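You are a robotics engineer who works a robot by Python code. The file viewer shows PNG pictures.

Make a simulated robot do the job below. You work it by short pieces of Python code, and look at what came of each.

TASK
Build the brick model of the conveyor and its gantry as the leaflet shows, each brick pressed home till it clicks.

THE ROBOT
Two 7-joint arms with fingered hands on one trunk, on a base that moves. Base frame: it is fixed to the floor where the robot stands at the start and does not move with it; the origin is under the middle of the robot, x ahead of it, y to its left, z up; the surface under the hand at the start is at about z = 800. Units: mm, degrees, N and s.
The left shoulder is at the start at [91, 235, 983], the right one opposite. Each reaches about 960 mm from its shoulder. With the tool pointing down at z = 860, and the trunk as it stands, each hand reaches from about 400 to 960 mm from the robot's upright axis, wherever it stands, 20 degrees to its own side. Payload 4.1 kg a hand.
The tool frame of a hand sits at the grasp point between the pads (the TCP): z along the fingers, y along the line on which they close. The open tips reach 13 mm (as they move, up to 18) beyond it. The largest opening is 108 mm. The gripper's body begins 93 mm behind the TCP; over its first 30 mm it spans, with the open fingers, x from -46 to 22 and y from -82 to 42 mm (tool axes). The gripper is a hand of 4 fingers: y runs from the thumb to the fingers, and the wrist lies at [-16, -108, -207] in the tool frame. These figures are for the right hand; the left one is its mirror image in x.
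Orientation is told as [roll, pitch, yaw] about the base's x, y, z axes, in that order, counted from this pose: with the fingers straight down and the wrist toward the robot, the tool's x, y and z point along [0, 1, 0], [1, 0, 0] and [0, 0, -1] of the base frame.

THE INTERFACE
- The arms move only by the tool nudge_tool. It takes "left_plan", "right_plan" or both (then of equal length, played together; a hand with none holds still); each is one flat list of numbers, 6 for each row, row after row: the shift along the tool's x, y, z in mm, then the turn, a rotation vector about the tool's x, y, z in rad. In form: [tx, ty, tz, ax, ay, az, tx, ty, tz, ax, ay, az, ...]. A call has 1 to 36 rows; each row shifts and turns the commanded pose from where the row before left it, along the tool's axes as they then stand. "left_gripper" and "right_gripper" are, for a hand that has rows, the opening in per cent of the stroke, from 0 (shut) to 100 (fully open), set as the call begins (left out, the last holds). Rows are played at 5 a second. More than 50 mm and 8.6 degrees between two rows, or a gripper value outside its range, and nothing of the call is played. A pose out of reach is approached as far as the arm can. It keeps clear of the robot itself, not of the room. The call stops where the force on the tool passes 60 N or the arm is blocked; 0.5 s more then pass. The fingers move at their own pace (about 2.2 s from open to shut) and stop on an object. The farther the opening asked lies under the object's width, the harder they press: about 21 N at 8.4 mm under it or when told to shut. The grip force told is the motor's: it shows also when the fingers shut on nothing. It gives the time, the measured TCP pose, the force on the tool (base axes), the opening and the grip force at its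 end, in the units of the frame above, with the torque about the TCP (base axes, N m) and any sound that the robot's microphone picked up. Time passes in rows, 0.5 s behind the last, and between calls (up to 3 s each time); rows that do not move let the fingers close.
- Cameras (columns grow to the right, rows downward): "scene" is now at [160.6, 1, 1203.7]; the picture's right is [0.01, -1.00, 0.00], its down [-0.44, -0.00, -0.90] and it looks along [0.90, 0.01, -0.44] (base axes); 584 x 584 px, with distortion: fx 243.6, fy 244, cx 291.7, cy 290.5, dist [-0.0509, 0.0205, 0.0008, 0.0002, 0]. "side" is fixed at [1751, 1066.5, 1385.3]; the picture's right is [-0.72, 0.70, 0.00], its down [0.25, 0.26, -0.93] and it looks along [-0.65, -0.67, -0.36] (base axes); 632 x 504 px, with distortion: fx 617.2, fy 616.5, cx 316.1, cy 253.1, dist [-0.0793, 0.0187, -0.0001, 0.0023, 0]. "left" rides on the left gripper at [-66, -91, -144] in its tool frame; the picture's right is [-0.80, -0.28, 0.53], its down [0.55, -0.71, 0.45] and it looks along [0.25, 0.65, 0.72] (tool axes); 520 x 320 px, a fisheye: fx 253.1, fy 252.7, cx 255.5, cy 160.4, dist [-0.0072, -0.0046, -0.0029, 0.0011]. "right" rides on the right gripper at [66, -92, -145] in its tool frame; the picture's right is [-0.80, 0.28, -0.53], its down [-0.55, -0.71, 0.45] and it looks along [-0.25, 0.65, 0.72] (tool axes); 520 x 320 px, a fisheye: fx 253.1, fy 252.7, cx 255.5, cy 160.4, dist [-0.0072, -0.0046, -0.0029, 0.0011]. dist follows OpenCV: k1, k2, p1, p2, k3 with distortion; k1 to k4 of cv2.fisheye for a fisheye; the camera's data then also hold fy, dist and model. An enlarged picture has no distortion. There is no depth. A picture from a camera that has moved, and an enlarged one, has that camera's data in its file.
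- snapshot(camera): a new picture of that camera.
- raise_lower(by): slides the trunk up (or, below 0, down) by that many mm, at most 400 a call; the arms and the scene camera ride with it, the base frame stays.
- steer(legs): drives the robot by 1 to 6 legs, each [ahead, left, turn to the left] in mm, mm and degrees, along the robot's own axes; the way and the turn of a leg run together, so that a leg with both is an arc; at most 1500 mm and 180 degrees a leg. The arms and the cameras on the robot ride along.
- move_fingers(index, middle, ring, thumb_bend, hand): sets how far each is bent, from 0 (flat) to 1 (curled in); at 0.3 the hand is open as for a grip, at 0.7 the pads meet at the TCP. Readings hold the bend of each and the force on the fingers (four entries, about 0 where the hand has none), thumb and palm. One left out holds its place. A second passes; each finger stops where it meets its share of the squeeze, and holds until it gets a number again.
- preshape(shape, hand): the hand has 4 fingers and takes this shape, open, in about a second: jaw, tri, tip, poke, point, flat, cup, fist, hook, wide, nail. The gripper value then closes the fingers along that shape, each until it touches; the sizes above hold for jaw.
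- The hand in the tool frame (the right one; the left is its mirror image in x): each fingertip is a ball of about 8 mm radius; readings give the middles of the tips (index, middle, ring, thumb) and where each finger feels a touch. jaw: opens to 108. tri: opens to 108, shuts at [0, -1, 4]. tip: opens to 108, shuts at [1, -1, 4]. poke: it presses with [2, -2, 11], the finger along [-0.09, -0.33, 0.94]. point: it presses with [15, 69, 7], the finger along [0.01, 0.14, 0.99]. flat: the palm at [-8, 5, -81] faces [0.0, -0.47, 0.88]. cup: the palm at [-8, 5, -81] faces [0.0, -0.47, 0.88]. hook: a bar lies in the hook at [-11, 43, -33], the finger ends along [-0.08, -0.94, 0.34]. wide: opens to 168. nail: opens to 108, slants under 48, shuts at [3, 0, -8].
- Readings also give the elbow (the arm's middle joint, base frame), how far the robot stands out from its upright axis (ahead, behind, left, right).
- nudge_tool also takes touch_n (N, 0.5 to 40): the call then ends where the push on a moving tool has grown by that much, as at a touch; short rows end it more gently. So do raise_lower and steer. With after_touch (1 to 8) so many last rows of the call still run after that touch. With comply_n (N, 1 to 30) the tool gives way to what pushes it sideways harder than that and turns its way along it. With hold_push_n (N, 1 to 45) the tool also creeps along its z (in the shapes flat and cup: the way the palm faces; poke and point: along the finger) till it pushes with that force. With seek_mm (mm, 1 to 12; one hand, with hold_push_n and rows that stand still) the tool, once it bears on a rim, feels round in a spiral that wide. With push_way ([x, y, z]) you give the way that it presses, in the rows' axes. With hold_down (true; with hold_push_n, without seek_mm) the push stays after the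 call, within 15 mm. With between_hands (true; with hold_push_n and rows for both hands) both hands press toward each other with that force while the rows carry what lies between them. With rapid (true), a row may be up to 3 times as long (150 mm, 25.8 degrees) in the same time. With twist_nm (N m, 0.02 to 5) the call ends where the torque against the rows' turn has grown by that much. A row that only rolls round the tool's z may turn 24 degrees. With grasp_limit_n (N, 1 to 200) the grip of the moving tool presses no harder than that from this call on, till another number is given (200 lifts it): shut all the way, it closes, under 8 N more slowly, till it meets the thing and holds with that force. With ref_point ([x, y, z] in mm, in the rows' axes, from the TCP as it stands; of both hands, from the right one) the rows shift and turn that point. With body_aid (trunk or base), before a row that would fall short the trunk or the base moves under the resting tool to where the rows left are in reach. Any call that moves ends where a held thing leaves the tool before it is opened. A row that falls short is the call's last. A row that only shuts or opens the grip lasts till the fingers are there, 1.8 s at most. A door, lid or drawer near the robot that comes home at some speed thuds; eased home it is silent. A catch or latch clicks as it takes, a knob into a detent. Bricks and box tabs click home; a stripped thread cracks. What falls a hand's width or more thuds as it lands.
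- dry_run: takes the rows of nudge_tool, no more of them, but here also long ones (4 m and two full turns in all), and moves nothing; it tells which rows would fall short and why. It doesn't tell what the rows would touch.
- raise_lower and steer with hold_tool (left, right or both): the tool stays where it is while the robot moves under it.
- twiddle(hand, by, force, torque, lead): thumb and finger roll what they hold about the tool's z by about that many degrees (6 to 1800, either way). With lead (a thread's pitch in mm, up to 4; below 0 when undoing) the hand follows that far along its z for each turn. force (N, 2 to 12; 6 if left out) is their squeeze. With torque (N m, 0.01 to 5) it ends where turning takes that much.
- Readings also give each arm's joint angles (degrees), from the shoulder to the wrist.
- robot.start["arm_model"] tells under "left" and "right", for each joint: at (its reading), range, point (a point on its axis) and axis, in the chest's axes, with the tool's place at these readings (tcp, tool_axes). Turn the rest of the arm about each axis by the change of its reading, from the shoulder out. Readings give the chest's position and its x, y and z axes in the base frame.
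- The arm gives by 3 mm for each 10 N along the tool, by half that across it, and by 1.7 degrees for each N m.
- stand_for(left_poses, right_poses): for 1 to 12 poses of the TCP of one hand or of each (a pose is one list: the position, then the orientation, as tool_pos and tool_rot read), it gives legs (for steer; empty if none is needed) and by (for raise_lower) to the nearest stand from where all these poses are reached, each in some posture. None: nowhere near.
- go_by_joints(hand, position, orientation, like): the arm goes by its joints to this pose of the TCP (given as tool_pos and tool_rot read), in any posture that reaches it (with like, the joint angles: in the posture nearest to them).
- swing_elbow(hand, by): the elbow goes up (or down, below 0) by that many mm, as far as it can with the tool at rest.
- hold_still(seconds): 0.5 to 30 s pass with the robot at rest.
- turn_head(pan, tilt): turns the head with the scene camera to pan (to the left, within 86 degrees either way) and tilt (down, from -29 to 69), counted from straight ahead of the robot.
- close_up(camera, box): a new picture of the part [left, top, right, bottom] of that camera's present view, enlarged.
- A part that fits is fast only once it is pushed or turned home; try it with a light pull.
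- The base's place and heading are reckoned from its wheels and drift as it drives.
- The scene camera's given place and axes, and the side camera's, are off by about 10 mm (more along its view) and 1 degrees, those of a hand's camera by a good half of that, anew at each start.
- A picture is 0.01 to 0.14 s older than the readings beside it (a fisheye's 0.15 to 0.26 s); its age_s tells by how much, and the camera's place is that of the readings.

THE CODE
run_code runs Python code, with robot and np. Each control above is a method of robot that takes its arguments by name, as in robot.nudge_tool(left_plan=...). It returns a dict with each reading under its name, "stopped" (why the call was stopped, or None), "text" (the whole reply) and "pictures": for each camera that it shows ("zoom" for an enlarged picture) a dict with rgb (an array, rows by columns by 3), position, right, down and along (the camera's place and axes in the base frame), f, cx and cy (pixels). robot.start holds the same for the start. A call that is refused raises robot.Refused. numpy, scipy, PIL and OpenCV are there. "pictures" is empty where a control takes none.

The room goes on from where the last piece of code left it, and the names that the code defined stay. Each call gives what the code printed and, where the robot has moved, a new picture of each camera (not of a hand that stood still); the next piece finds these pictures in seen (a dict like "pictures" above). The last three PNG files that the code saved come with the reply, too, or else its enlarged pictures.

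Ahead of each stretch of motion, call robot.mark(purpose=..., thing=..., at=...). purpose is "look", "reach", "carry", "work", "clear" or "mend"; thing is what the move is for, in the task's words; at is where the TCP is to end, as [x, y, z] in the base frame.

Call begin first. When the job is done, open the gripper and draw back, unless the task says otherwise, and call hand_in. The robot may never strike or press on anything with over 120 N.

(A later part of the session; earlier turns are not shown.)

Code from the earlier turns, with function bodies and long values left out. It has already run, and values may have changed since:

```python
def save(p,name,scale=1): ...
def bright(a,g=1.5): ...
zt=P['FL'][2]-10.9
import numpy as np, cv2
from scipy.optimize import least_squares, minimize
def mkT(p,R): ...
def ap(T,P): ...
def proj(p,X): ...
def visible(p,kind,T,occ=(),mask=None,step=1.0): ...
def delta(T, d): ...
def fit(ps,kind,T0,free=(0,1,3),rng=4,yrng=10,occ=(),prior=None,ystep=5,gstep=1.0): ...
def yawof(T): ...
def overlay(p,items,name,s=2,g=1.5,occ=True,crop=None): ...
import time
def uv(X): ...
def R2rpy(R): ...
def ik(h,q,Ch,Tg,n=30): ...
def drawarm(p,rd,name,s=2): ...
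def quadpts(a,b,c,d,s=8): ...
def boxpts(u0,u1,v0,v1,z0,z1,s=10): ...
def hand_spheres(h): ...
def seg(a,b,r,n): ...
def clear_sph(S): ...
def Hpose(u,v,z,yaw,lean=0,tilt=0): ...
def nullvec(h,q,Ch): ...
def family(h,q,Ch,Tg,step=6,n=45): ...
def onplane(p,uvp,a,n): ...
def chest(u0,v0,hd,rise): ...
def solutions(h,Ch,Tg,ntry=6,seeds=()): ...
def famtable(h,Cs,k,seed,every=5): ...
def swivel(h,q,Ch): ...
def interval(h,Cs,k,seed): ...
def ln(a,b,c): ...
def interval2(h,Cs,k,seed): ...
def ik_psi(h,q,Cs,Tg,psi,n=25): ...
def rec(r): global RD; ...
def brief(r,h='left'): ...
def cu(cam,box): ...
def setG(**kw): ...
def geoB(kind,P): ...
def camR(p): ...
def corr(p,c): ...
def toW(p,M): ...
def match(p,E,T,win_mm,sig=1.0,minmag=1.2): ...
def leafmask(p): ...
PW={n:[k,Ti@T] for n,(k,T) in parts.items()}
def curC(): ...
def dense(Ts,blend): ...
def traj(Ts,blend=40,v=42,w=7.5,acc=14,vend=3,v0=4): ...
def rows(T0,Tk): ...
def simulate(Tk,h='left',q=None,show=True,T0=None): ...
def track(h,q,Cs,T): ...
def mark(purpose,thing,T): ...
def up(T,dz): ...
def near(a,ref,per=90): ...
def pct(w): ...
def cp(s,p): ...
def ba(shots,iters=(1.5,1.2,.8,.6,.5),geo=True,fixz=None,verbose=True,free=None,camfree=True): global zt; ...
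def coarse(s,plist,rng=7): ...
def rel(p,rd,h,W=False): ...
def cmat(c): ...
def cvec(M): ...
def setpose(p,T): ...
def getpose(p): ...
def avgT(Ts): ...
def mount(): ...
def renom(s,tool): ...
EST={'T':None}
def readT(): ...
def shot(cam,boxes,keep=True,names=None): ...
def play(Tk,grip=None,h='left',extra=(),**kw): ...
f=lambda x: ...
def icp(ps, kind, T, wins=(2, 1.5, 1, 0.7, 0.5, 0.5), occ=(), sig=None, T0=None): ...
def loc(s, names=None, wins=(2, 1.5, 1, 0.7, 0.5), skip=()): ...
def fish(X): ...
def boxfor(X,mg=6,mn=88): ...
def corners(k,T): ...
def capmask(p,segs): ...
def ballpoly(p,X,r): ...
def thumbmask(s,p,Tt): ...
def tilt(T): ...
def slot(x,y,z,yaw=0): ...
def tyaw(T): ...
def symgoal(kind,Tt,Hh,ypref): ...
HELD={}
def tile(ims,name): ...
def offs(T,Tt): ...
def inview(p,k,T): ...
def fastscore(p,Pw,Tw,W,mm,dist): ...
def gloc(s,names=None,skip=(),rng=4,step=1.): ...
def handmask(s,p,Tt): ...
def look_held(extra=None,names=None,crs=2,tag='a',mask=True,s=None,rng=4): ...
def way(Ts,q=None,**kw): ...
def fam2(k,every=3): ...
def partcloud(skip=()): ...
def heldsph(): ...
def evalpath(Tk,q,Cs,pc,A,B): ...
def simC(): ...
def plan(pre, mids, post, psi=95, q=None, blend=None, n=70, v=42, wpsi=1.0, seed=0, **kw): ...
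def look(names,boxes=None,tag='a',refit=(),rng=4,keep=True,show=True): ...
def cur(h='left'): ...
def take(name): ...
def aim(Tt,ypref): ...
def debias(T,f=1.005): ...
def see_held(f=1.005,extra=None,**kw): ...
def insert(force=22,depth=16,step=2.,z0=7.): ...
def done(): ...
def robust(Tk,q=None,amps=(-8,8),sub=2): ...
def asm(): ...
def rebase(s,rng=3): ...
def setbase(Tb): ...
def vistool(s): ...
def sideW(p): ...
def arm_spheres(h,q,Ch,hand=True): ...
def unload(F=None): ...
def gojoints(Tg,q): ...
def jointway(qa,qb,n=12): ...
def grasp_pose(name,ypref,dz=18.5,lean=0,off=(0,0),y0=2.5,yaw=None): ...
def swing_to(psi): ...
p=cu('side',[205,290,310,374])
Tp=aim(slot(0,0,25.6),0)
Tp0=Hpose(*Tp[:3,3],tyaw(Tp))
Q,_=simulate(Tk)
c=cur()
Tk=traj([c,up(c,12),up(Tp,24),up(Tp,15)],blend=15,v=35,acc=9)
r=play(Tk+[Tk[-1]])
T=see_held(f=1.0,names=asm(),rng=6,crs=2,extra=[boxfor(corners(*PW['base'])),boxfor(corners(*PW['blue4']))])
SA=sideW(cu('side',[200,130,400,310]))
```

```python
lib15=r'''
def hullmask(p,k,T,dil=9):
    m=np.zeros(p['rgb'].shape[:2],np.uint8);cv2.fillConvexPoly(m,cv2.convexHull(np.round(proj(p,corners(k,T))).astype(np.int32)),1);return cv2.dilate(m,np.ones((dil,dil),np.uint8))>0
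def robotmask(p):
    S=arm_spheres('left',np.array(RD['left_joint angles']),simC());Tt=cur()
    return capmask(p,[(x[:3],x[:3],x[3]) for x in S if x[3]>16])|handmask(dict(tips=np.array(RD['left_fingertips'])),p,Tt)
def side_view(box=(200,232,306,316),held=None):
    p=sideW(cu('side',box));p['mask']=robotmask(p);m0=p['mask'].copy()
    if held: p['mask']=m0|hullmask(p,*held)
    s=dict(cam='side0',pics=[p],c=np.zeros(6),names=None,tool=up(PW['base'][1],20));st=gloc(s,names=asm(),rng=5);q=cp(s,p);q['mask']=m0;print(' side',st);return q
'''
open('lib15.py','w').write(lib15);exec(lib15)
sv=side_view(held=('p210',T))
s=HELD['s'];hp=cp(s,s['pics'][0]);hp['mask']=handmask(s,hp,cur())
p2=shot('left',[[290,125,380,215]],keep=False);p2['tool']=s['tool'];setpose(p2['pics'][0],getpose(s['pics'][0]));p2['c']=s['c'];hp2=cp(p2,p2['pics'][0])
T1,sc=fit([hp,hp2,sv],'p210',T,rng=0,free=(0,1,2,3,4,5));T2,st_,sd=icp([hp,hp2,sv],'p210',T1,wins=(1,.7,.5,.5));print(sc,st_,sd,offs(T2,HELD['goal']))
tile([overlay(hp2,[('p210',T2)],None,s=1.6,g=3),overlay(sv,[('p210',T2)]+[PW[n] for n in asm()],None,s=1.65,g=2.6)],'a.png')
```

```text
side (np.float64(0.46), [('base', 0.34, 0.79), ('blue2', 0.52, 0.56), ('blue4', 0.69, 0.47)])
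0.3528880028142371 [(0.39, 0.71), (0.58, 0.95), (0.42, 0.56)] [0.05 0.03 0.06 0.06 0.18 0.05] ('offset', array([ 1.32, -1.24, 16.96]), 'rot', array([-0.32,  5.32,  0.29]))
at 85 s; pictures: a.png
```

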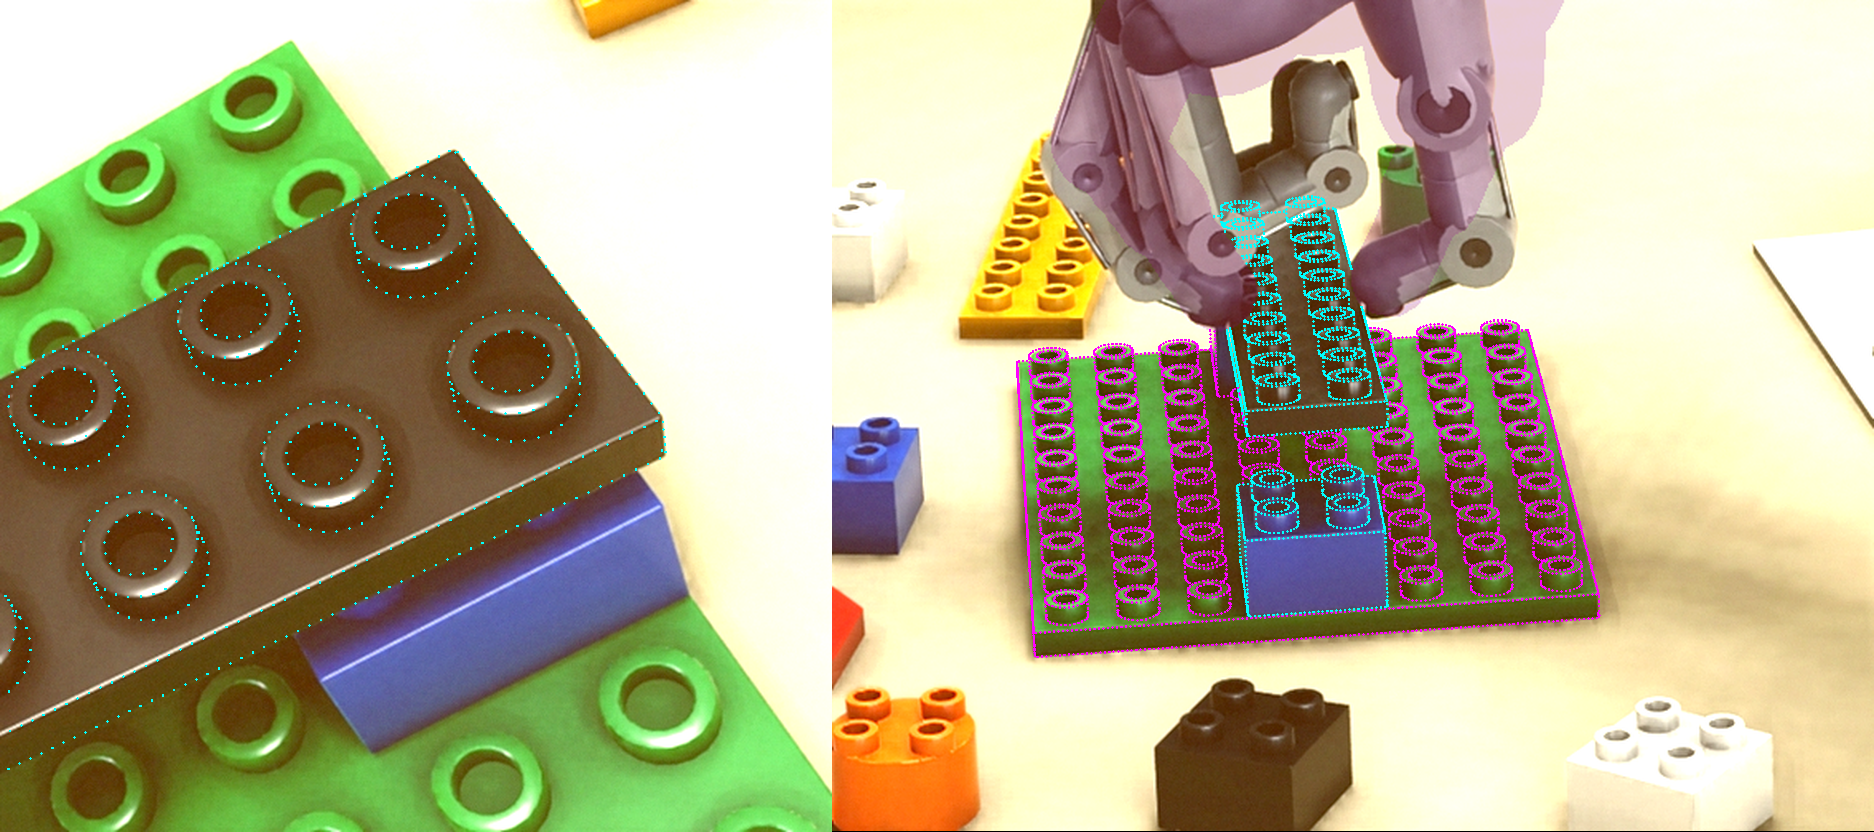

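```python
HELD['H']=np.linalg.inv(cur())@T2;Tg=HELD['goal']@np.linalg.inv(HELD['H']);print(R2rpy(Tg[:3,:3]))
Tk=traj([cur(),up(Tg,9)],v=6,w=2.5,acc=3,vend=2,v0=2)+[up(Tg,z) for z in(7,5.5,4,2.5,1,-.5,-2)];simulate(Tk)
mark('work','black plate',Tg);r=play(Tk,touch_n=4);print(r['left_finger forces'],r.get('left_touch'))
def see_plate(box2=[290,125,380,215],crs=2,T0=None,show=True,sbox=(200,232,306,316)):
    k=HELD['kind'];s=shot('left',[boxfor(corners(k,cur()@HELD['H'])),boxfor(corners(*PW['base'])),box2],keep=False)
    s['c']=cvec(np.linalg.inv(s['tool']@mount())@cur()@mount())*.5;Tv=vistool(s);T=Tv@HELD['H'] if T0 is None else T0
    for p in s['pics']: q=cp(s,p);p['mask']=hullmask(q,k,T)|handmask(s,q,Tv)
    print(' loc',gloc(s,names=asm(),rng=5));Tv=vistool(s);EST['T']=Tv;T=Tv@HELD['H'] if T0 is None else T0
    ps=[cp(s,s['pics'][i]) for i in(0,2)]
    for p in ps: p['mask']=handmask(s,p,Tv)
    sv=side_view(sbox,held=(k,T));ps.append(sv)
    T1,sc=fit(ps,k,T,rng=crs,yrng=0,free=(0,1,2,3,4,5));T2,st_,sd=icp(ps,k,T1,wins=(1,.7,.5,.5));print(round(sc,2),st_,offs(T2,HELD['goal']),'vis-read',Tv[:3,3]-readT()[:3,3])
    HELD['H']=np.linalg.inv(Tv)@T2;HELD['ps']=ps
    if show: tile([overlay(ps[1],[(k,T2)],None,s=1.4,g=2.6),overlay(sv,[(k,T2)],None,s=1.45,g=2.3)],'a.png')
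    return T2
T=see_plate(T0=up(HELD['goal'],3.5))
```

```text
[-9.35 -0.16  2.6 ]
sim n 11 err 0.0 worst {'leaf': (24, 0), 'nb': (185, 3), 'wall': (118, 10)} q [  59.   39. -113.  105.    5.  -65.  138.] psi [103, 103, 103, 103, 103, 103, 103] maxdq 2.0
t 87.7 stop stopped in row 10 (left hand): the force on the tool changed by as much as was asked; the commanded pose now lies on the row's line, as far along as the tool got | tcp [780.01 562.11 834.6 ] rot [-9.5 -0.1  2.5] F [-0.4, -1.0, -0.4] w 24.7 gf 5.3 | q [  59.7   39.9 -113.7  105.6    5.   -64.8  138. ] psi 104 chest z 1369.0
   > stopped in row 10 (left hand): the force on the tool changed by as much as was asked; the commanded pose now lies on the row's line, as far along as the tool got
[4.9, 0.0, 0.0, 0.0, 4.8, 0.1] [[3.1, 15.9, -1.1], None, None, [4.6, -15.7, -1.0]]
 loc (np.float64(0.45), [('base', 0.36, 0.74), ('blue4', 0.35, 0.74), ('base', 0.33, 0.74), ('blue4', 0.31, 0.82), ('base', 0.63, 0.9), ('blue4', 0.37, 0.92)])
 side (np.float64(0.45), [('base', 0.34, 0.75), ('blue2', 0.57, 0.72)])
0.32 [(0.41, 0.68), (0.65, 0.94), (0.37, 0.5)] ('offset', array([-0.  ,  0.03,  3.41]), 'rot', array([-0.22, -0.03, -0.04])) vis-read [-0.18 -1.69 -1.53]
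at 88 s; pictures: scene, left, side, a.png
```

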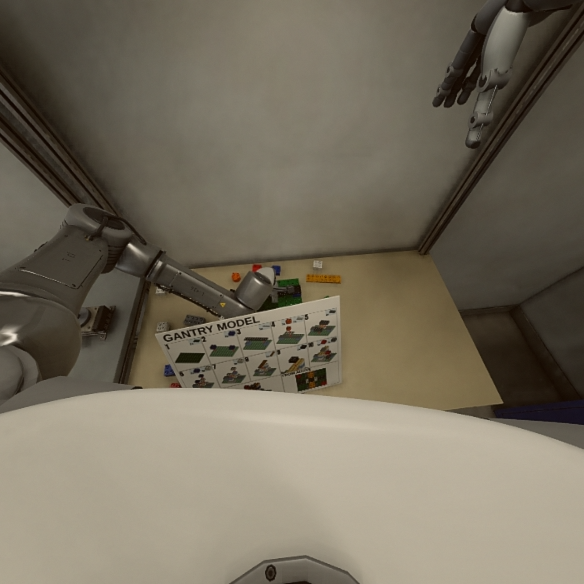

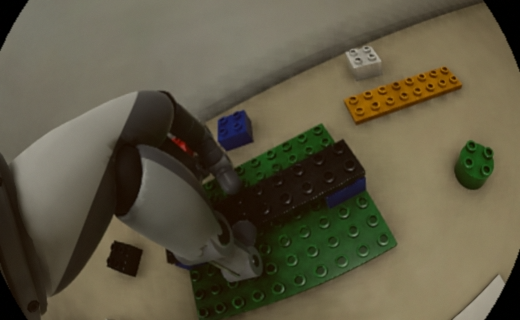

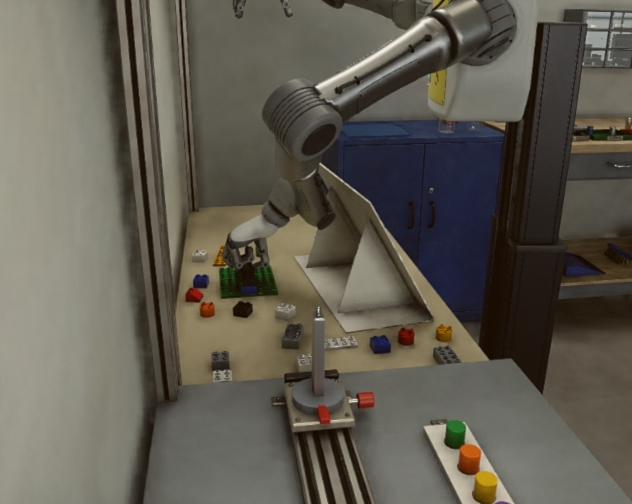

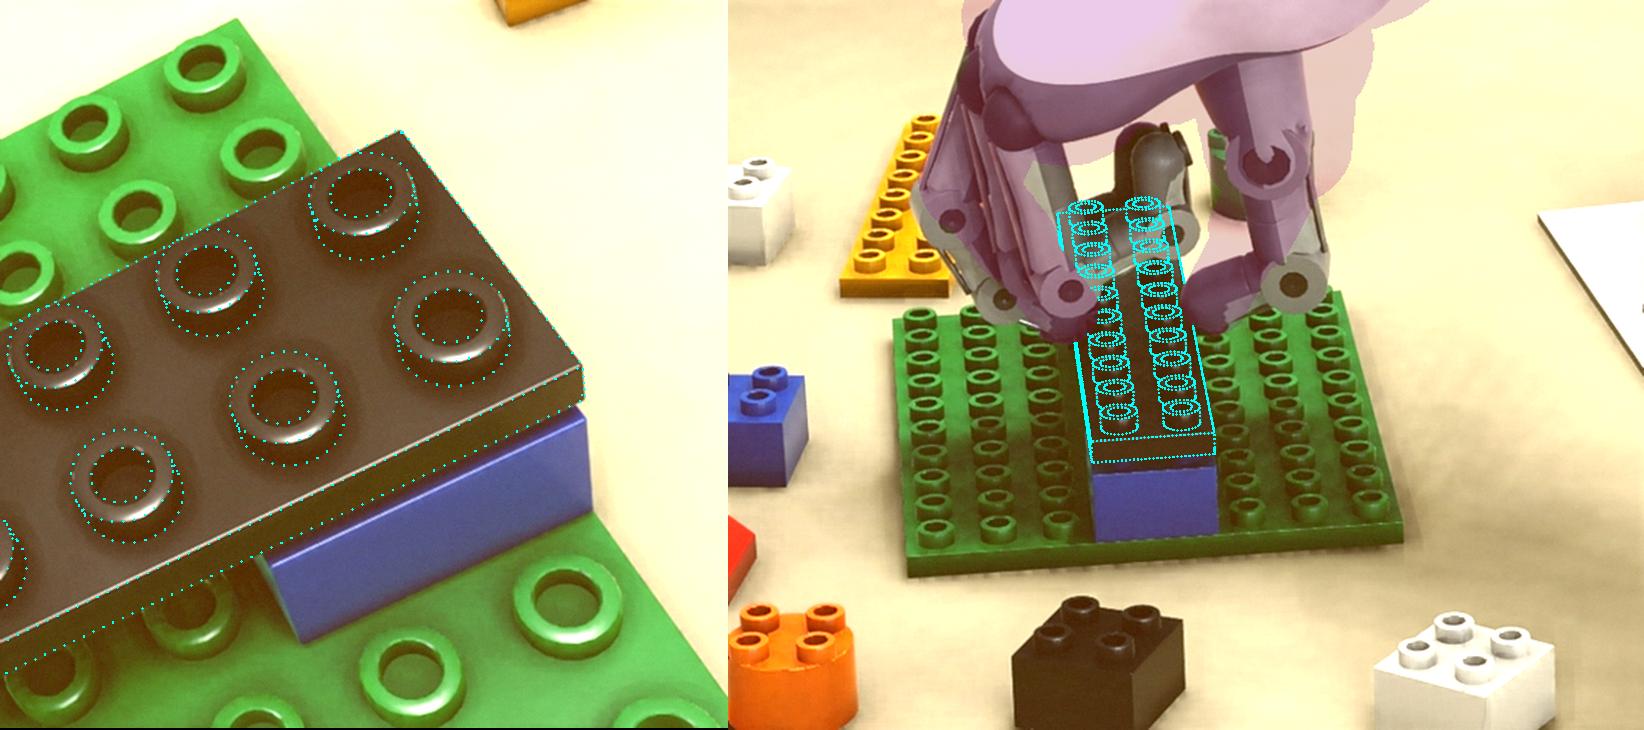

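```python
c=cur();Hb=dict(HELD);PW['blackP']=['p210',T.copy()];HELD.clear()
G0=Hb['goal'];top=ap(G0,[0,0,6+3.4+4.4]);print(top)
Tpress=Hpose(*top,2,0)@np.eye(4);Tpress=mkT(top,c[:3,:3])@mkT([2,2,-11],np.eye(3));print(Tpress[:3,3])
Tk=traj([c,up(c,15),up(Tpress,16)],blend=8,v=14,acc=6);Q,w=simulate(Tk)
mark('work','black plate',Tpress)
if w['leaf'][0]>15:
    r=play([c]+Tk,grip=pct(43),grasp_limit_n=200)
    r=rec(robot.preshape(shape='poke',hand='left'));print(r['left_fingertips'],r['left_bend'],r['left_grip_width'])
    sv=side_view((200,205,306,316));T2,st_,sd=icp([sv],'p210',PW['blackP'][1],wins=(1,.7,.5),sig=[.5,.5,1,1,1,1]);print(offs(T2,G0));overlay(sv,[],'a.png',g=2.2)
```

```text
[779.6  555.45 840.49]
[781.42 559.33 851.01]
sim n 5 err 0.0 worst {'leaf': (22, 4), 'nb': (177, 4), 'wall': (116, 4)} q [  63.   42. -113.  111.    8.  -67.  137.] psi [104, 104, 104, 104, 104, 104] maxdq 1.0
t 90.0 stop None | tcp [780.22 559.56 868.2 ] rot [-9.6 -0.3  2.7] F [-0.2, -0.9, -0.3] w 43.2 gf 0.0 | q [  62.8   41.9 -113.2  110.9    7.5  -67.3  137.2] psi 104 chest z 1368.2
[[-1.4, 5.8, 4.6], [8.7, -3.4, -48.0], [27.2, -8.3, -56.2], [-6.9, -0.4, -41.2]] [0.68, 0.91, 0.93, 1.0] 0.0
 side (np.float64(0.44), [('base', 0.4, 0.77), ('blue2', 0.77, 0.71), ('blue4', 0.84, 0.35)])
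('offset', array([ 0.02, -0.02,  3.4 ]), 'rot', array([-0.11, -0.03,  0.07]))
at 92 s; pictures: scene, left, side, a.png
```

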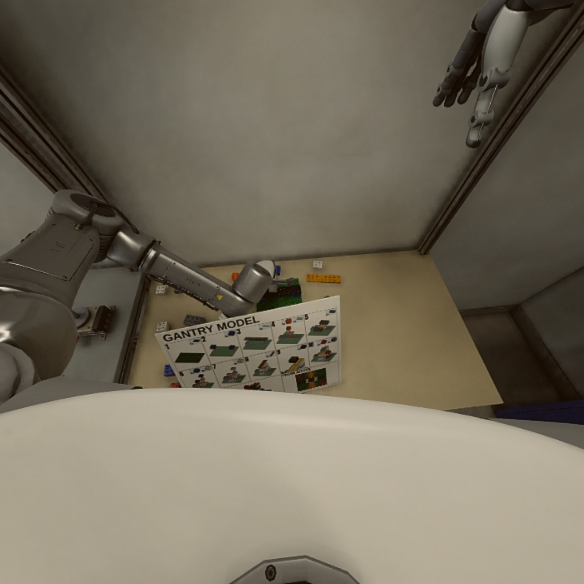

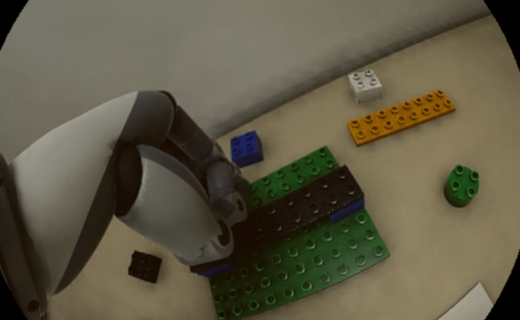

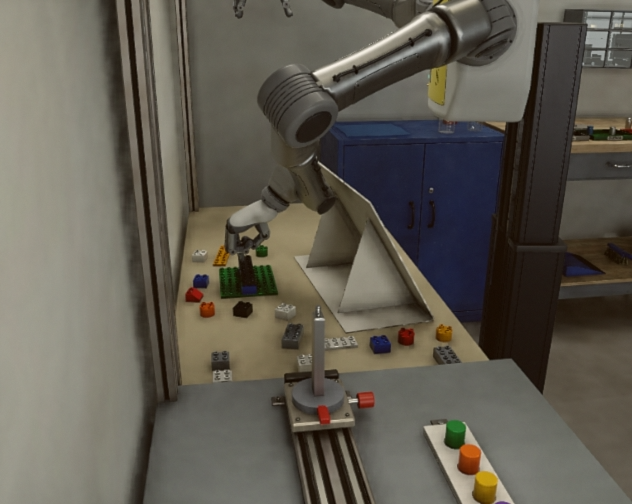

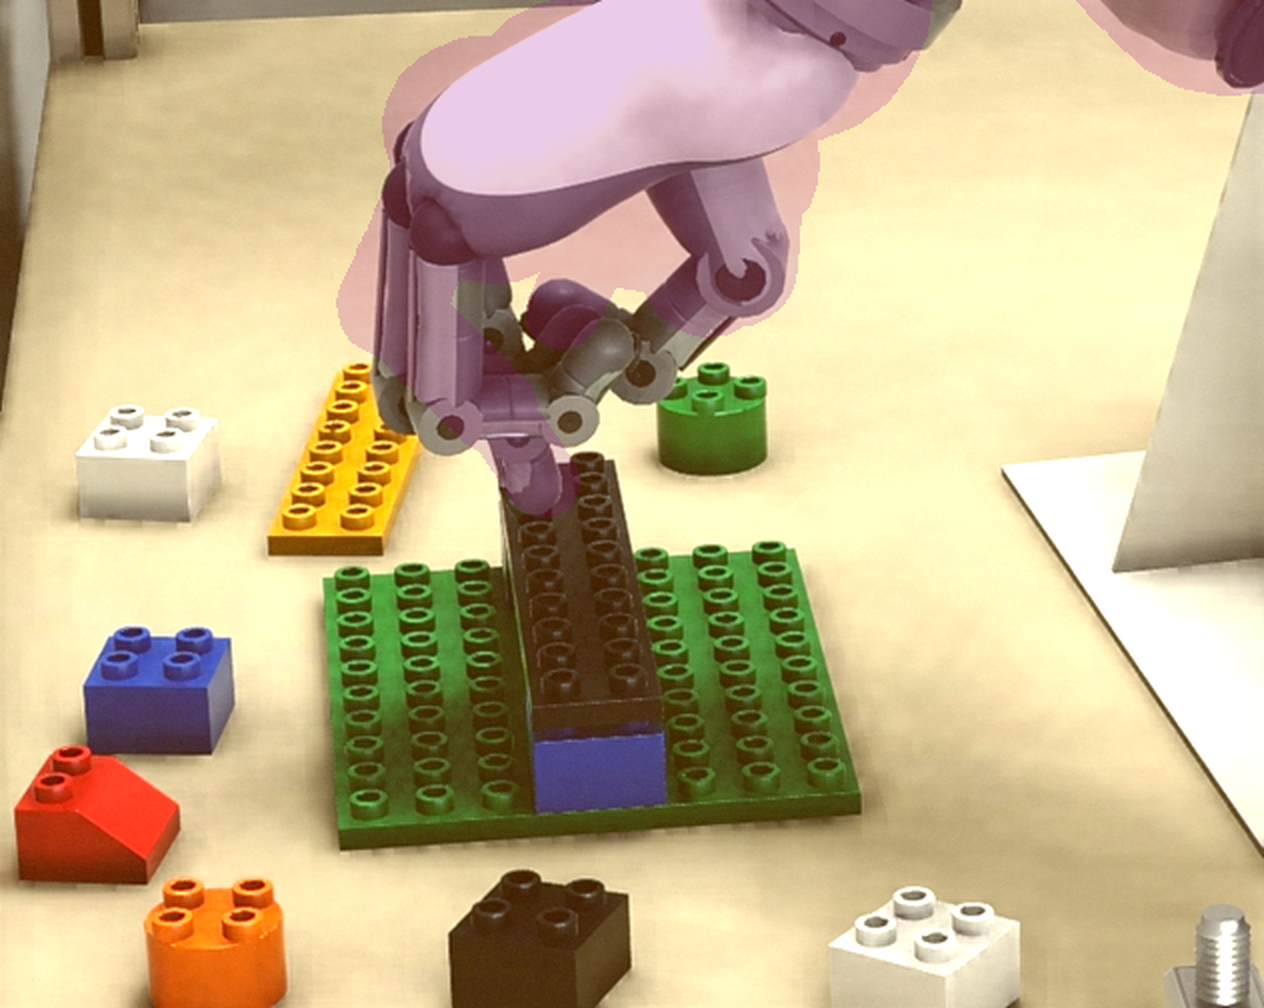

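```python
def poke_pose(X,R):
    tip=np.array(RD['left_fingertips'][0]);return mkT(np.array(X)-R@tip,R)
s=shot('left',[boxfor(corners(*PW['base']))],keep=False);Tv=vistool(s);s['pics'][0]['mask']=handmask(s,cp(s,s['pics'][0]),Tv)
print(gloc(s,names=asm(),rng=5));EST['T']=vistool(s);c=cur();print(c[:3,3]-readT()[:3,3])
Tq=poke_pose(ap(G0,[0,0,6+3.4+8.9]),c[:3,:3]);print(Tq[:3,3],c[:3,3])
Tk=[up(Tq,z) for z in (13,9,5,2.5,0)]+[up(Tq,-z) for z in np.arange(2.5,27,2.5)];Tk[0][:2,3]=(Tq[:2,3]*2+c[:2,3])/3;Q,w=simulate(Tk[:6])
r=play(Tk,touch_n=40);print(r['left_finger forces'],r['left_fingertips'],r.get('left_touch'))
sv=side_view((200,205,306,316));T1,sc=fit([sv],'p210',up(G0,1.5),rng=0,free=(2,));T2,st_,sd=icp([sv],'p210',T1,wins=(1,.7,.5),sig=[.2,.2,2,1,1,1]);print(offs(T2,G0));overlay(sv,[],'a.png',g=2.2)
```

```text
(np.float64(0.46), [('base', 0.34, 0.78), ('blue2', 0.54, 0.59), ('blue4', 0.18, 0.59)])
[ 0.08 -1.29 -1.39]
[773.7  557.32 849.28] [780.11 558.38 866.61]
sim n 6 err 0.0 worst {'leaf': (20, 1), 'nb': (179, 0), 'wall': (121, 0)} q [  61.   40. -114.  109.    6.  -67.  138.] psi [104, 103, 103, 103, 103, 103, 103] maxdq 1.0
t 95.1 stop None | tcp [779.02 559.7  840.7 ] rot [-9.7 -0.8  2.6] F [4.4, 0.9, 36.6] w 0.0 gf 0.1 | q [  60.1   39.8 -113.5  106.1    5.   -65.5  138. ] psi 103 chest z 1369.2
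   !! off by [ 5.32  2.37 16.42]
   > heard: click
[37.1, 0.0, 0.0, 0.0, 0.0, 0.0] [[-1.8, -5.2, 0.2], [9.3, -4.9, -51.2], [26.5, -8.3, -60.4], [-6.4, -3.8, -43.5]] [[1.9, -2.6, 7.5], None, None, None]
 side (np.float64(0.43), [('base', 0.4, 0.76), ('blue2', 0.7, 0.64)])
('offset', array([-0.  , -0.05,  0.18]), 'rot', array([ 0.25, -0.05,  0.1 ]))
at 95 s; pictures: scene, left, side, a.png
```

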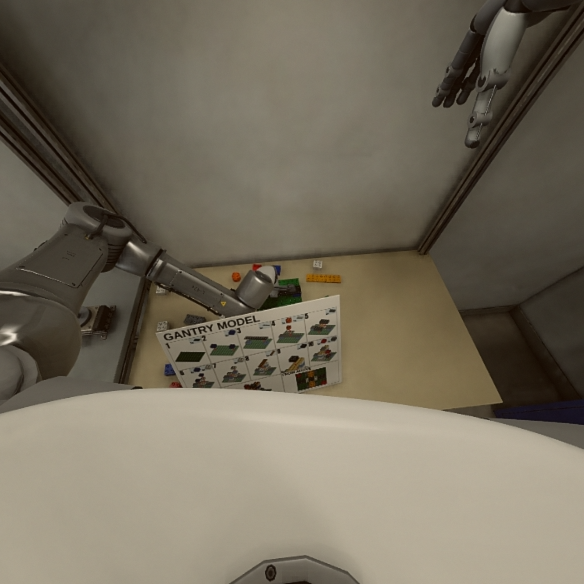

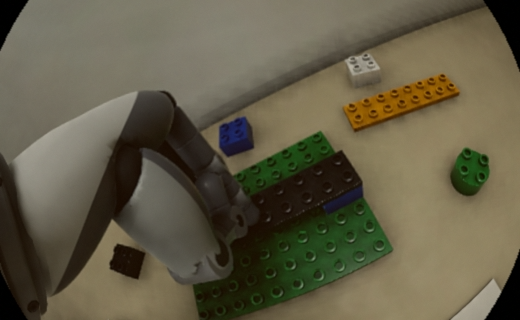

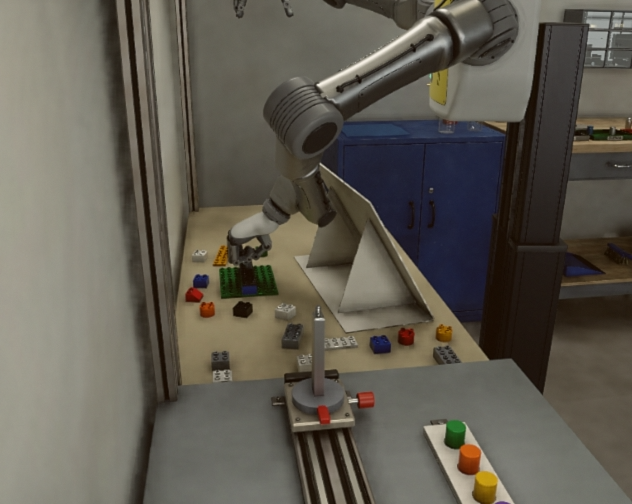

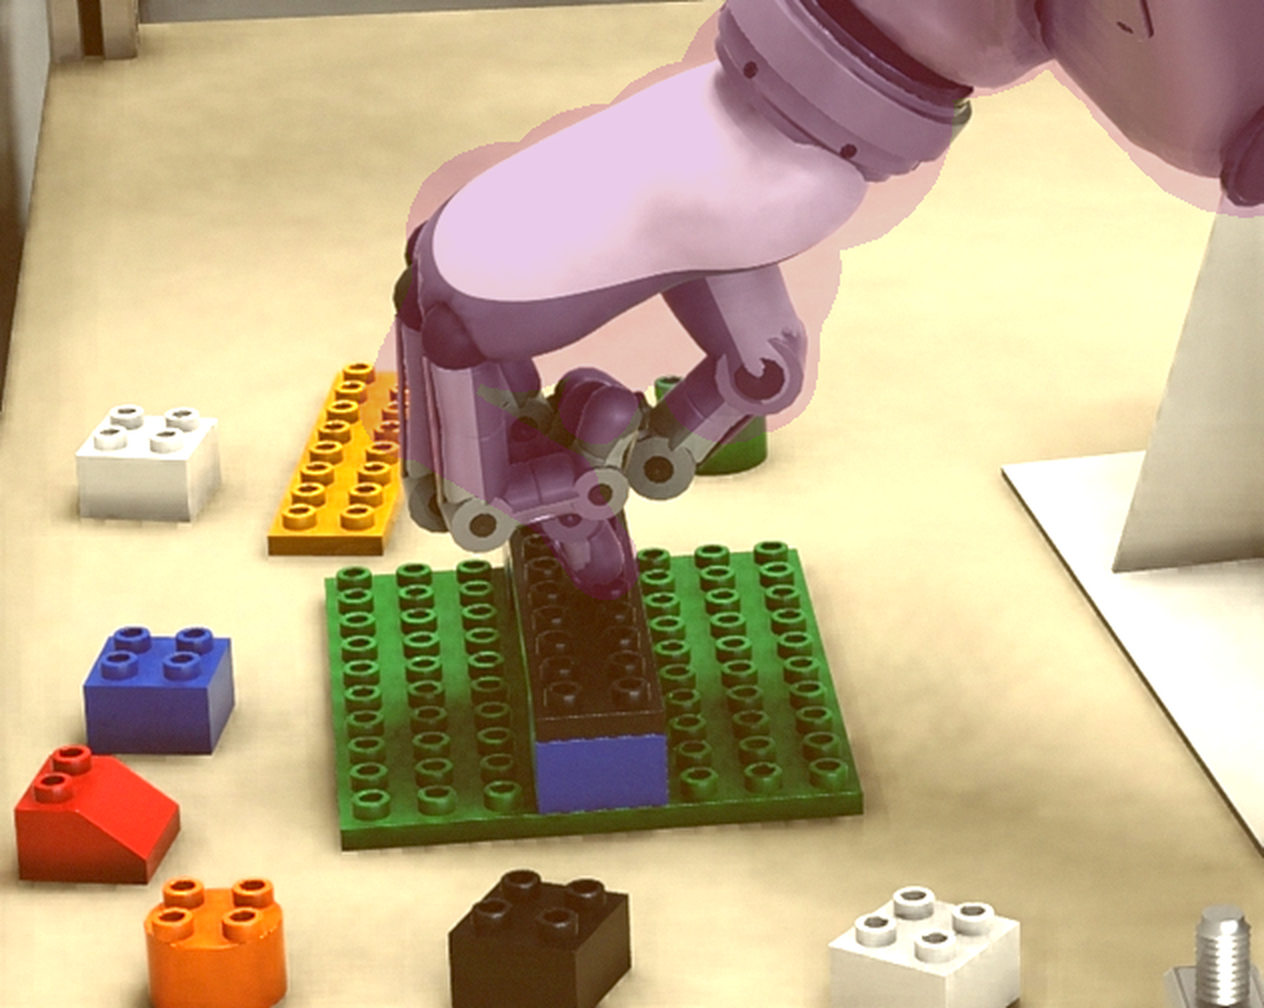

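```python
HELD.update(Hb);done();c=cur();mark('clear','black plate',up(c,28))
EST['T']=Tk[-1].copy();Tu=up(c,26);Tu[0,3]+=2
r=play([mkT(Tk[-1][:3,3]*(1-f)+Tu[:3,3]*f,c[:3,:3]) for f in (.2,.45,.75,.95,1)])
r=rec(robot.preshape(shape='nail',hand='left'));print(r['left_fingertips'])
def check(name,tag='a',sbox=(200,215,306,316)):
    k,T=PW[name];s=shot('left',[boxfor(corners(*PW['base'])),boxfor(corners(k,T))],keep=False);s['c']=cvec(np.linalg.inv(s['tool']@mount())@cur()@mount())*.5;Tv=vistool(s)
    for p in s['pics']: p['mask']=handmask(s,cp(s,p),Tv)
    st=gloc(s,names=[n for n in asm() if n!=name],rng=5);EST['T']=vistool(s);ps=[cp(s,p) for p in s['pics']];sv=side_view(sbox)
    occ=[PW[n] for n in asm() if n!=name];T1,sc=fit(ps+[sv],k,up(T,1),rng=0,free=(2,),occ=occ);T2,s2,sd=icp(ps+[sv],k,T1,wins=(1,.7,.5),occ=occ);print(name,st[0],s2,offs(T2,T))
    tile([overlay(ps[0],[],None,s=1.4,g=2.2),overlay(sv,[],None,s=1.45,g=2.2)],tag+'.png')
check('blackP')
Tg=grasp_pose('whiteP',-88,dz=2.5,y0=1.0);Tg=Tg@mkT([-2.5,0,0],np.eye(3));c=cur()
Tk,q1,cl=plan([c],[(790,700,872,-20),(720,890,870,-65)],[up(Tg,45),up(Tg,4)],psi=135,n=100,wpsi=.02,wj=0,blend=[60,80,20]);robust(Tk)
```

```text
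t 96.6 stop None | tcp [779.48 565.29 867.4 ] rot [-9.5 -0.8  2.5] F [-0.2, 1.1, -0.1] w 0.0 gf 0.1 | q [  61.8   42.3 -112.9  110.8    6.2  -67.6  136.8] psi 103 chest z 1369.7
[[-0.2, 56.5, 5.4], [9.3, -4.9, -51.2], [26.5, -8.3, -60.4], [6.2, -58.9, 3.0]]
 side (np.float64(0.21), [('base', 0.54, 0.36)])
blackP 0.44 [(0.35, 0.73), (0.37, 0.71), (0.56, 0.26)] ('offset', array([-0.14,  0.01,  0.13]), 'rot', array([ 0.52,  0.  , -0.01]))
 grasp whiteP yaw -87.1 width across 32 [618.03 873.53 803.59]
plan n 18 x [ 1.4  0.4 -0.6 -0.2 -1.4  0.9 -0.7  1.7  0.7  0.4 -0.2  0.8] clear {'leaf': 18, 'nb': 89, 'wall': 69, 'parts': 15} err 0.0 psi 126 J6max 23 dq 14 q [ 17.  79. -80.  95. -31.  23.  57.]
 robust (leaf,nb,wall,psi,J6) [(13, 91, 69, 128, 22), (18, 88, 69, 125, 24)]
at 98 s; pictures: scene, left, side, a.png
```

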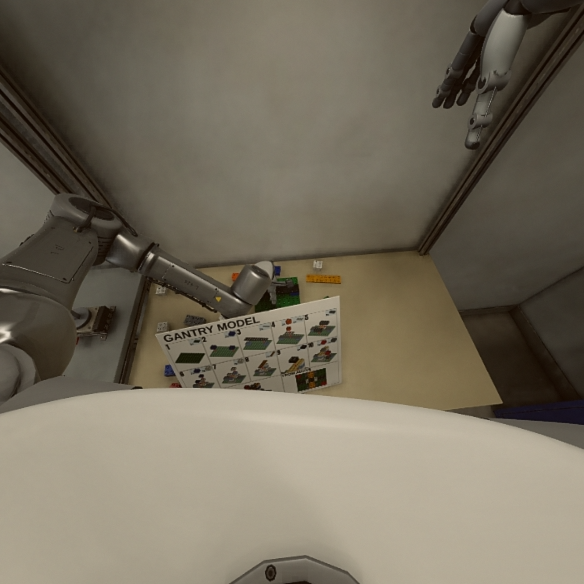

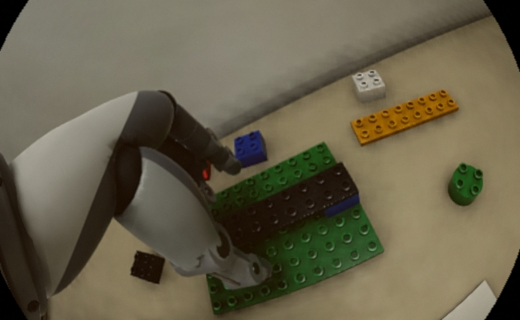

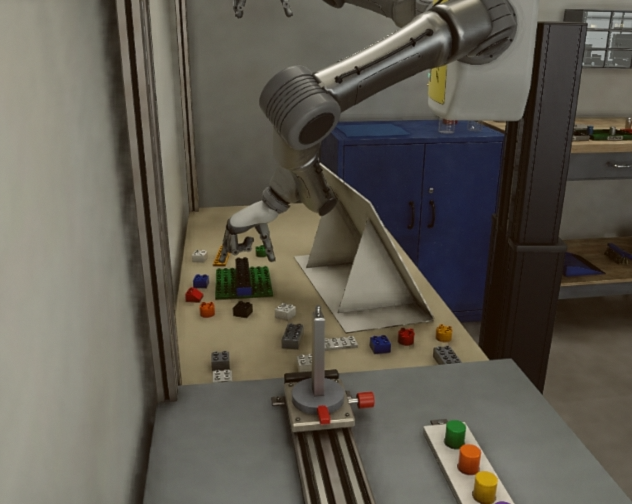

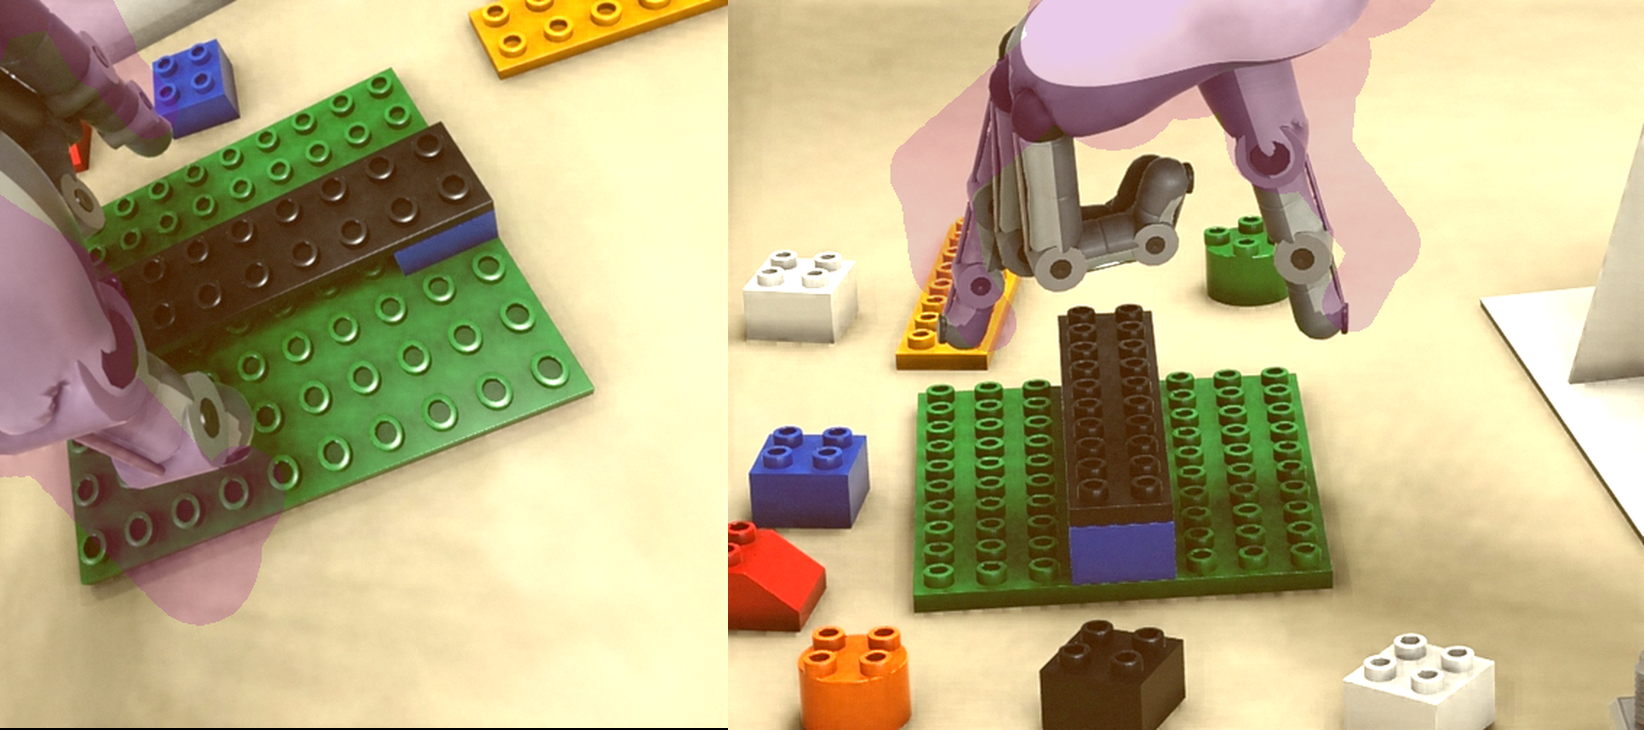

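```python
lib16=r'''
def findbase(rng=8,yrng=4,held=None,sbox=(200,215,306,316),show=None):
    p=sideW(cu('side',sbox));m=robotmask(p)
    if held: m=m|hullmask(p,*held)
    p['mask']=m;Tb=PW['base'][1];A=[]
    for nm in asm():
        k,T=PW[nm];P,Tn,W=visible(p,k,T,[PW[o] for o in asm() if o!=nm],step=1.5);A.append(np.c_[ap(T,P),Tn@T[:3,:3].T,W])
    A=np.vstack(A);C=getpose(p);dist=np.linalg.norm(Tb[:3,3]-C[:3,3]);base=dict(f=p['f'],cx=p['cx'],cy=p['cy'])
    def mkf(mm):
        f=fastscore(p,A[:,:3],A[:,3:6],A[:,6],mm,dist)
        return lambda x:-f(setpose(dict(base),Tb@np.linalg.inv(delta(Tb,[x[0],x[1],0,x[2]]))@C))/A[:,6].sum()
    f=mkf(.6);g=np.arange(-rng,rng+.01,1.);x=np.array(min((f((a,b,y)),a,b,y) for a in g for b in g[::2] for y in np.arange(-yrng,yrng+.01,1))[1:])
    r=minimize(mkf(.3),x,method='Nelder-Mead',options=dict(initial_simplex=np.vstack([x,x+np.eye(3)*.5]),xatol=.02,fatol=1e-5))
    print(' base shift',r.x,'score',round(-r.fun,2))
    if -r.fun>.3: setbase(delta(Tb,[r.x[0],r.x[1],0,r.x[2]]))
    if show: overlay(p,[PW[n] for n in asm()],show,s=1.5,g=2)
    return -r.fun
'''
open('lib16.py','w').write(lib16);exec(lib16)
EST['T']=None;Tb0=PW['base'][1].copy();t0=time.time();findbase(rng=14,yrng=6,show='a.png');print(PW['base'][1][:3,3],yawof(PW['base'][1]),time.time()-t0)
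s=look(None,boxes=[boxfor(corners(*PW['base'])),boxfor(corners(*PW['yellowP']))],show=False)
c=cur()
Tk,q1,cl=plan([c],[(810,700,872,-20),(730,890,870,-65)],[up(Tg,45),up(Tg,4)],psi=135,n=100,wpsi=.02,wj=0,blend=[60,80,20]);robust(Tk)
```

```text
base shift [10.14  7.64 -1.74] score 0.43
[789.74 563.1  801.09] -90.01137890235023 9.287659168243408
 loc (np.float64(0.45), [('blue1', 0.42, 0.79), ('yellowP', 0.28, 0.9), ('base', 0.31, 0.75), ('blue4', 0.37, 0.65), ('blackP', 0.37, 0.69), ('white1', 0.31, 0.82), ('green', 0.55, 0.88), ('yellowP', 0.29, 0.89), ('blackP', 0.29, 0.81)]) vis-est [ 2.76 -3.22 -0.26] vis-read [ 1.86 -0.72 -0.66]
plan n 17 x [ 0.3  0.8  0.1 -0.3 -0.8 -0.2  0.2  0.2 -0.6 -0.4 -0.6  0.4] clear {'leaf': 28, 'nb': 82, 'wall': 79, 'parts': 16} err 0.0 psi 122 J6max 30 dq 11 q [ 10.  77. -70.  95. -42.  25.  66.]
 robust (leaf,nb,wall,psi,J6) [(22, 87, 79, 125, 23), (27, 80, 79, 121, 26)]
at 98 s; pictures: a.png
```

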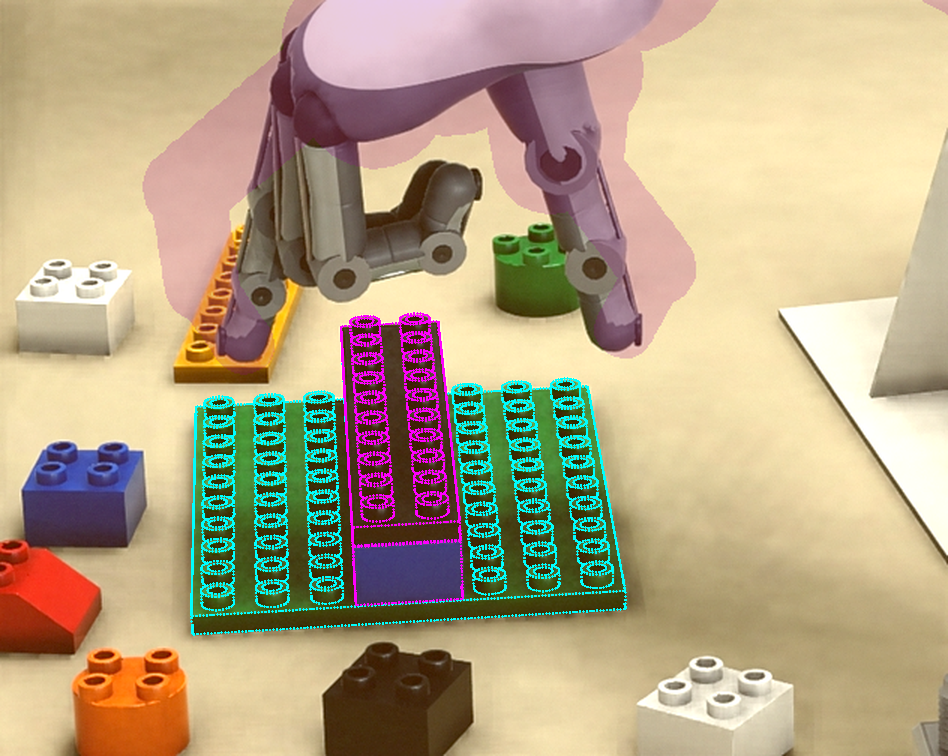

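```python
Tpl=Hpose(790,563,zt+32+3,0,0)
Tk2,q2,cl2=plan([Tg,up(Tg,50)],[(740,890,872,-60),(815,700,868,-15)],[up(Tpl,28),up(Tpl,12)],psi=112,n=80,wpsi=.5,wj=0,blend=[20,80,60,15],q=q1)
if cl2['leaf']>20:
    mark('reach','white plate',Tg);r=play(Tk+[Tk[-1]],grip=pct(42));print(r['left_fingertips'])
    s=look(None,boxes=[boxfor(corners(*PW['whiteP'])),boxfor(corners(*PW['blue3'])),boxfor(corners(*PW['red']))],refit=['whiteP'])
```

```text
plan n 17 x [ 0.  -0.8 -0.2 -0.4  0.1 -0.  -0.7 -0.2 -0.2 -1.2 -0.6 -0.2] clear {'leaf': 32, 'nb': 86, 'wall': 93, 'parts': 20} err 0.0 psi 120 J6max 25 dq 14 q [  75.   33. -128.  107.   17.  -65.  142.]
t 102.0 stop None | tcp [617.61 875.25 807.2 ] rot [ -0.2  -0.1 -87.3] F [-0.7, -0.4, 0.5] w 42.3 gf 0.1 | q [ 13.1  77.8 -73.8  94.5 -38.3  24.8  62.8] psi 123 chest z 1368.9
[[-0.7, 28.9, -8.2], [9.3, -4.9, -51.2], [26.5, -8.3, -60.4], [0.7, -28.4, -8.7]]
  refit whiteP [-0.03  0.02] 0.02 [(0.7, 0.88)]
 loc (np.float64(0.53), [('whiteP', 0.73, 0.88), ('blue3', 0.97, 0.94), ('red', 0.76, 0.87)]) vis-est [ 0.17  5.37 -0.89] vis-read [-1.91  3.52 -0.5 ]
at 102 s; pictures: scene, left, side, a.png
```

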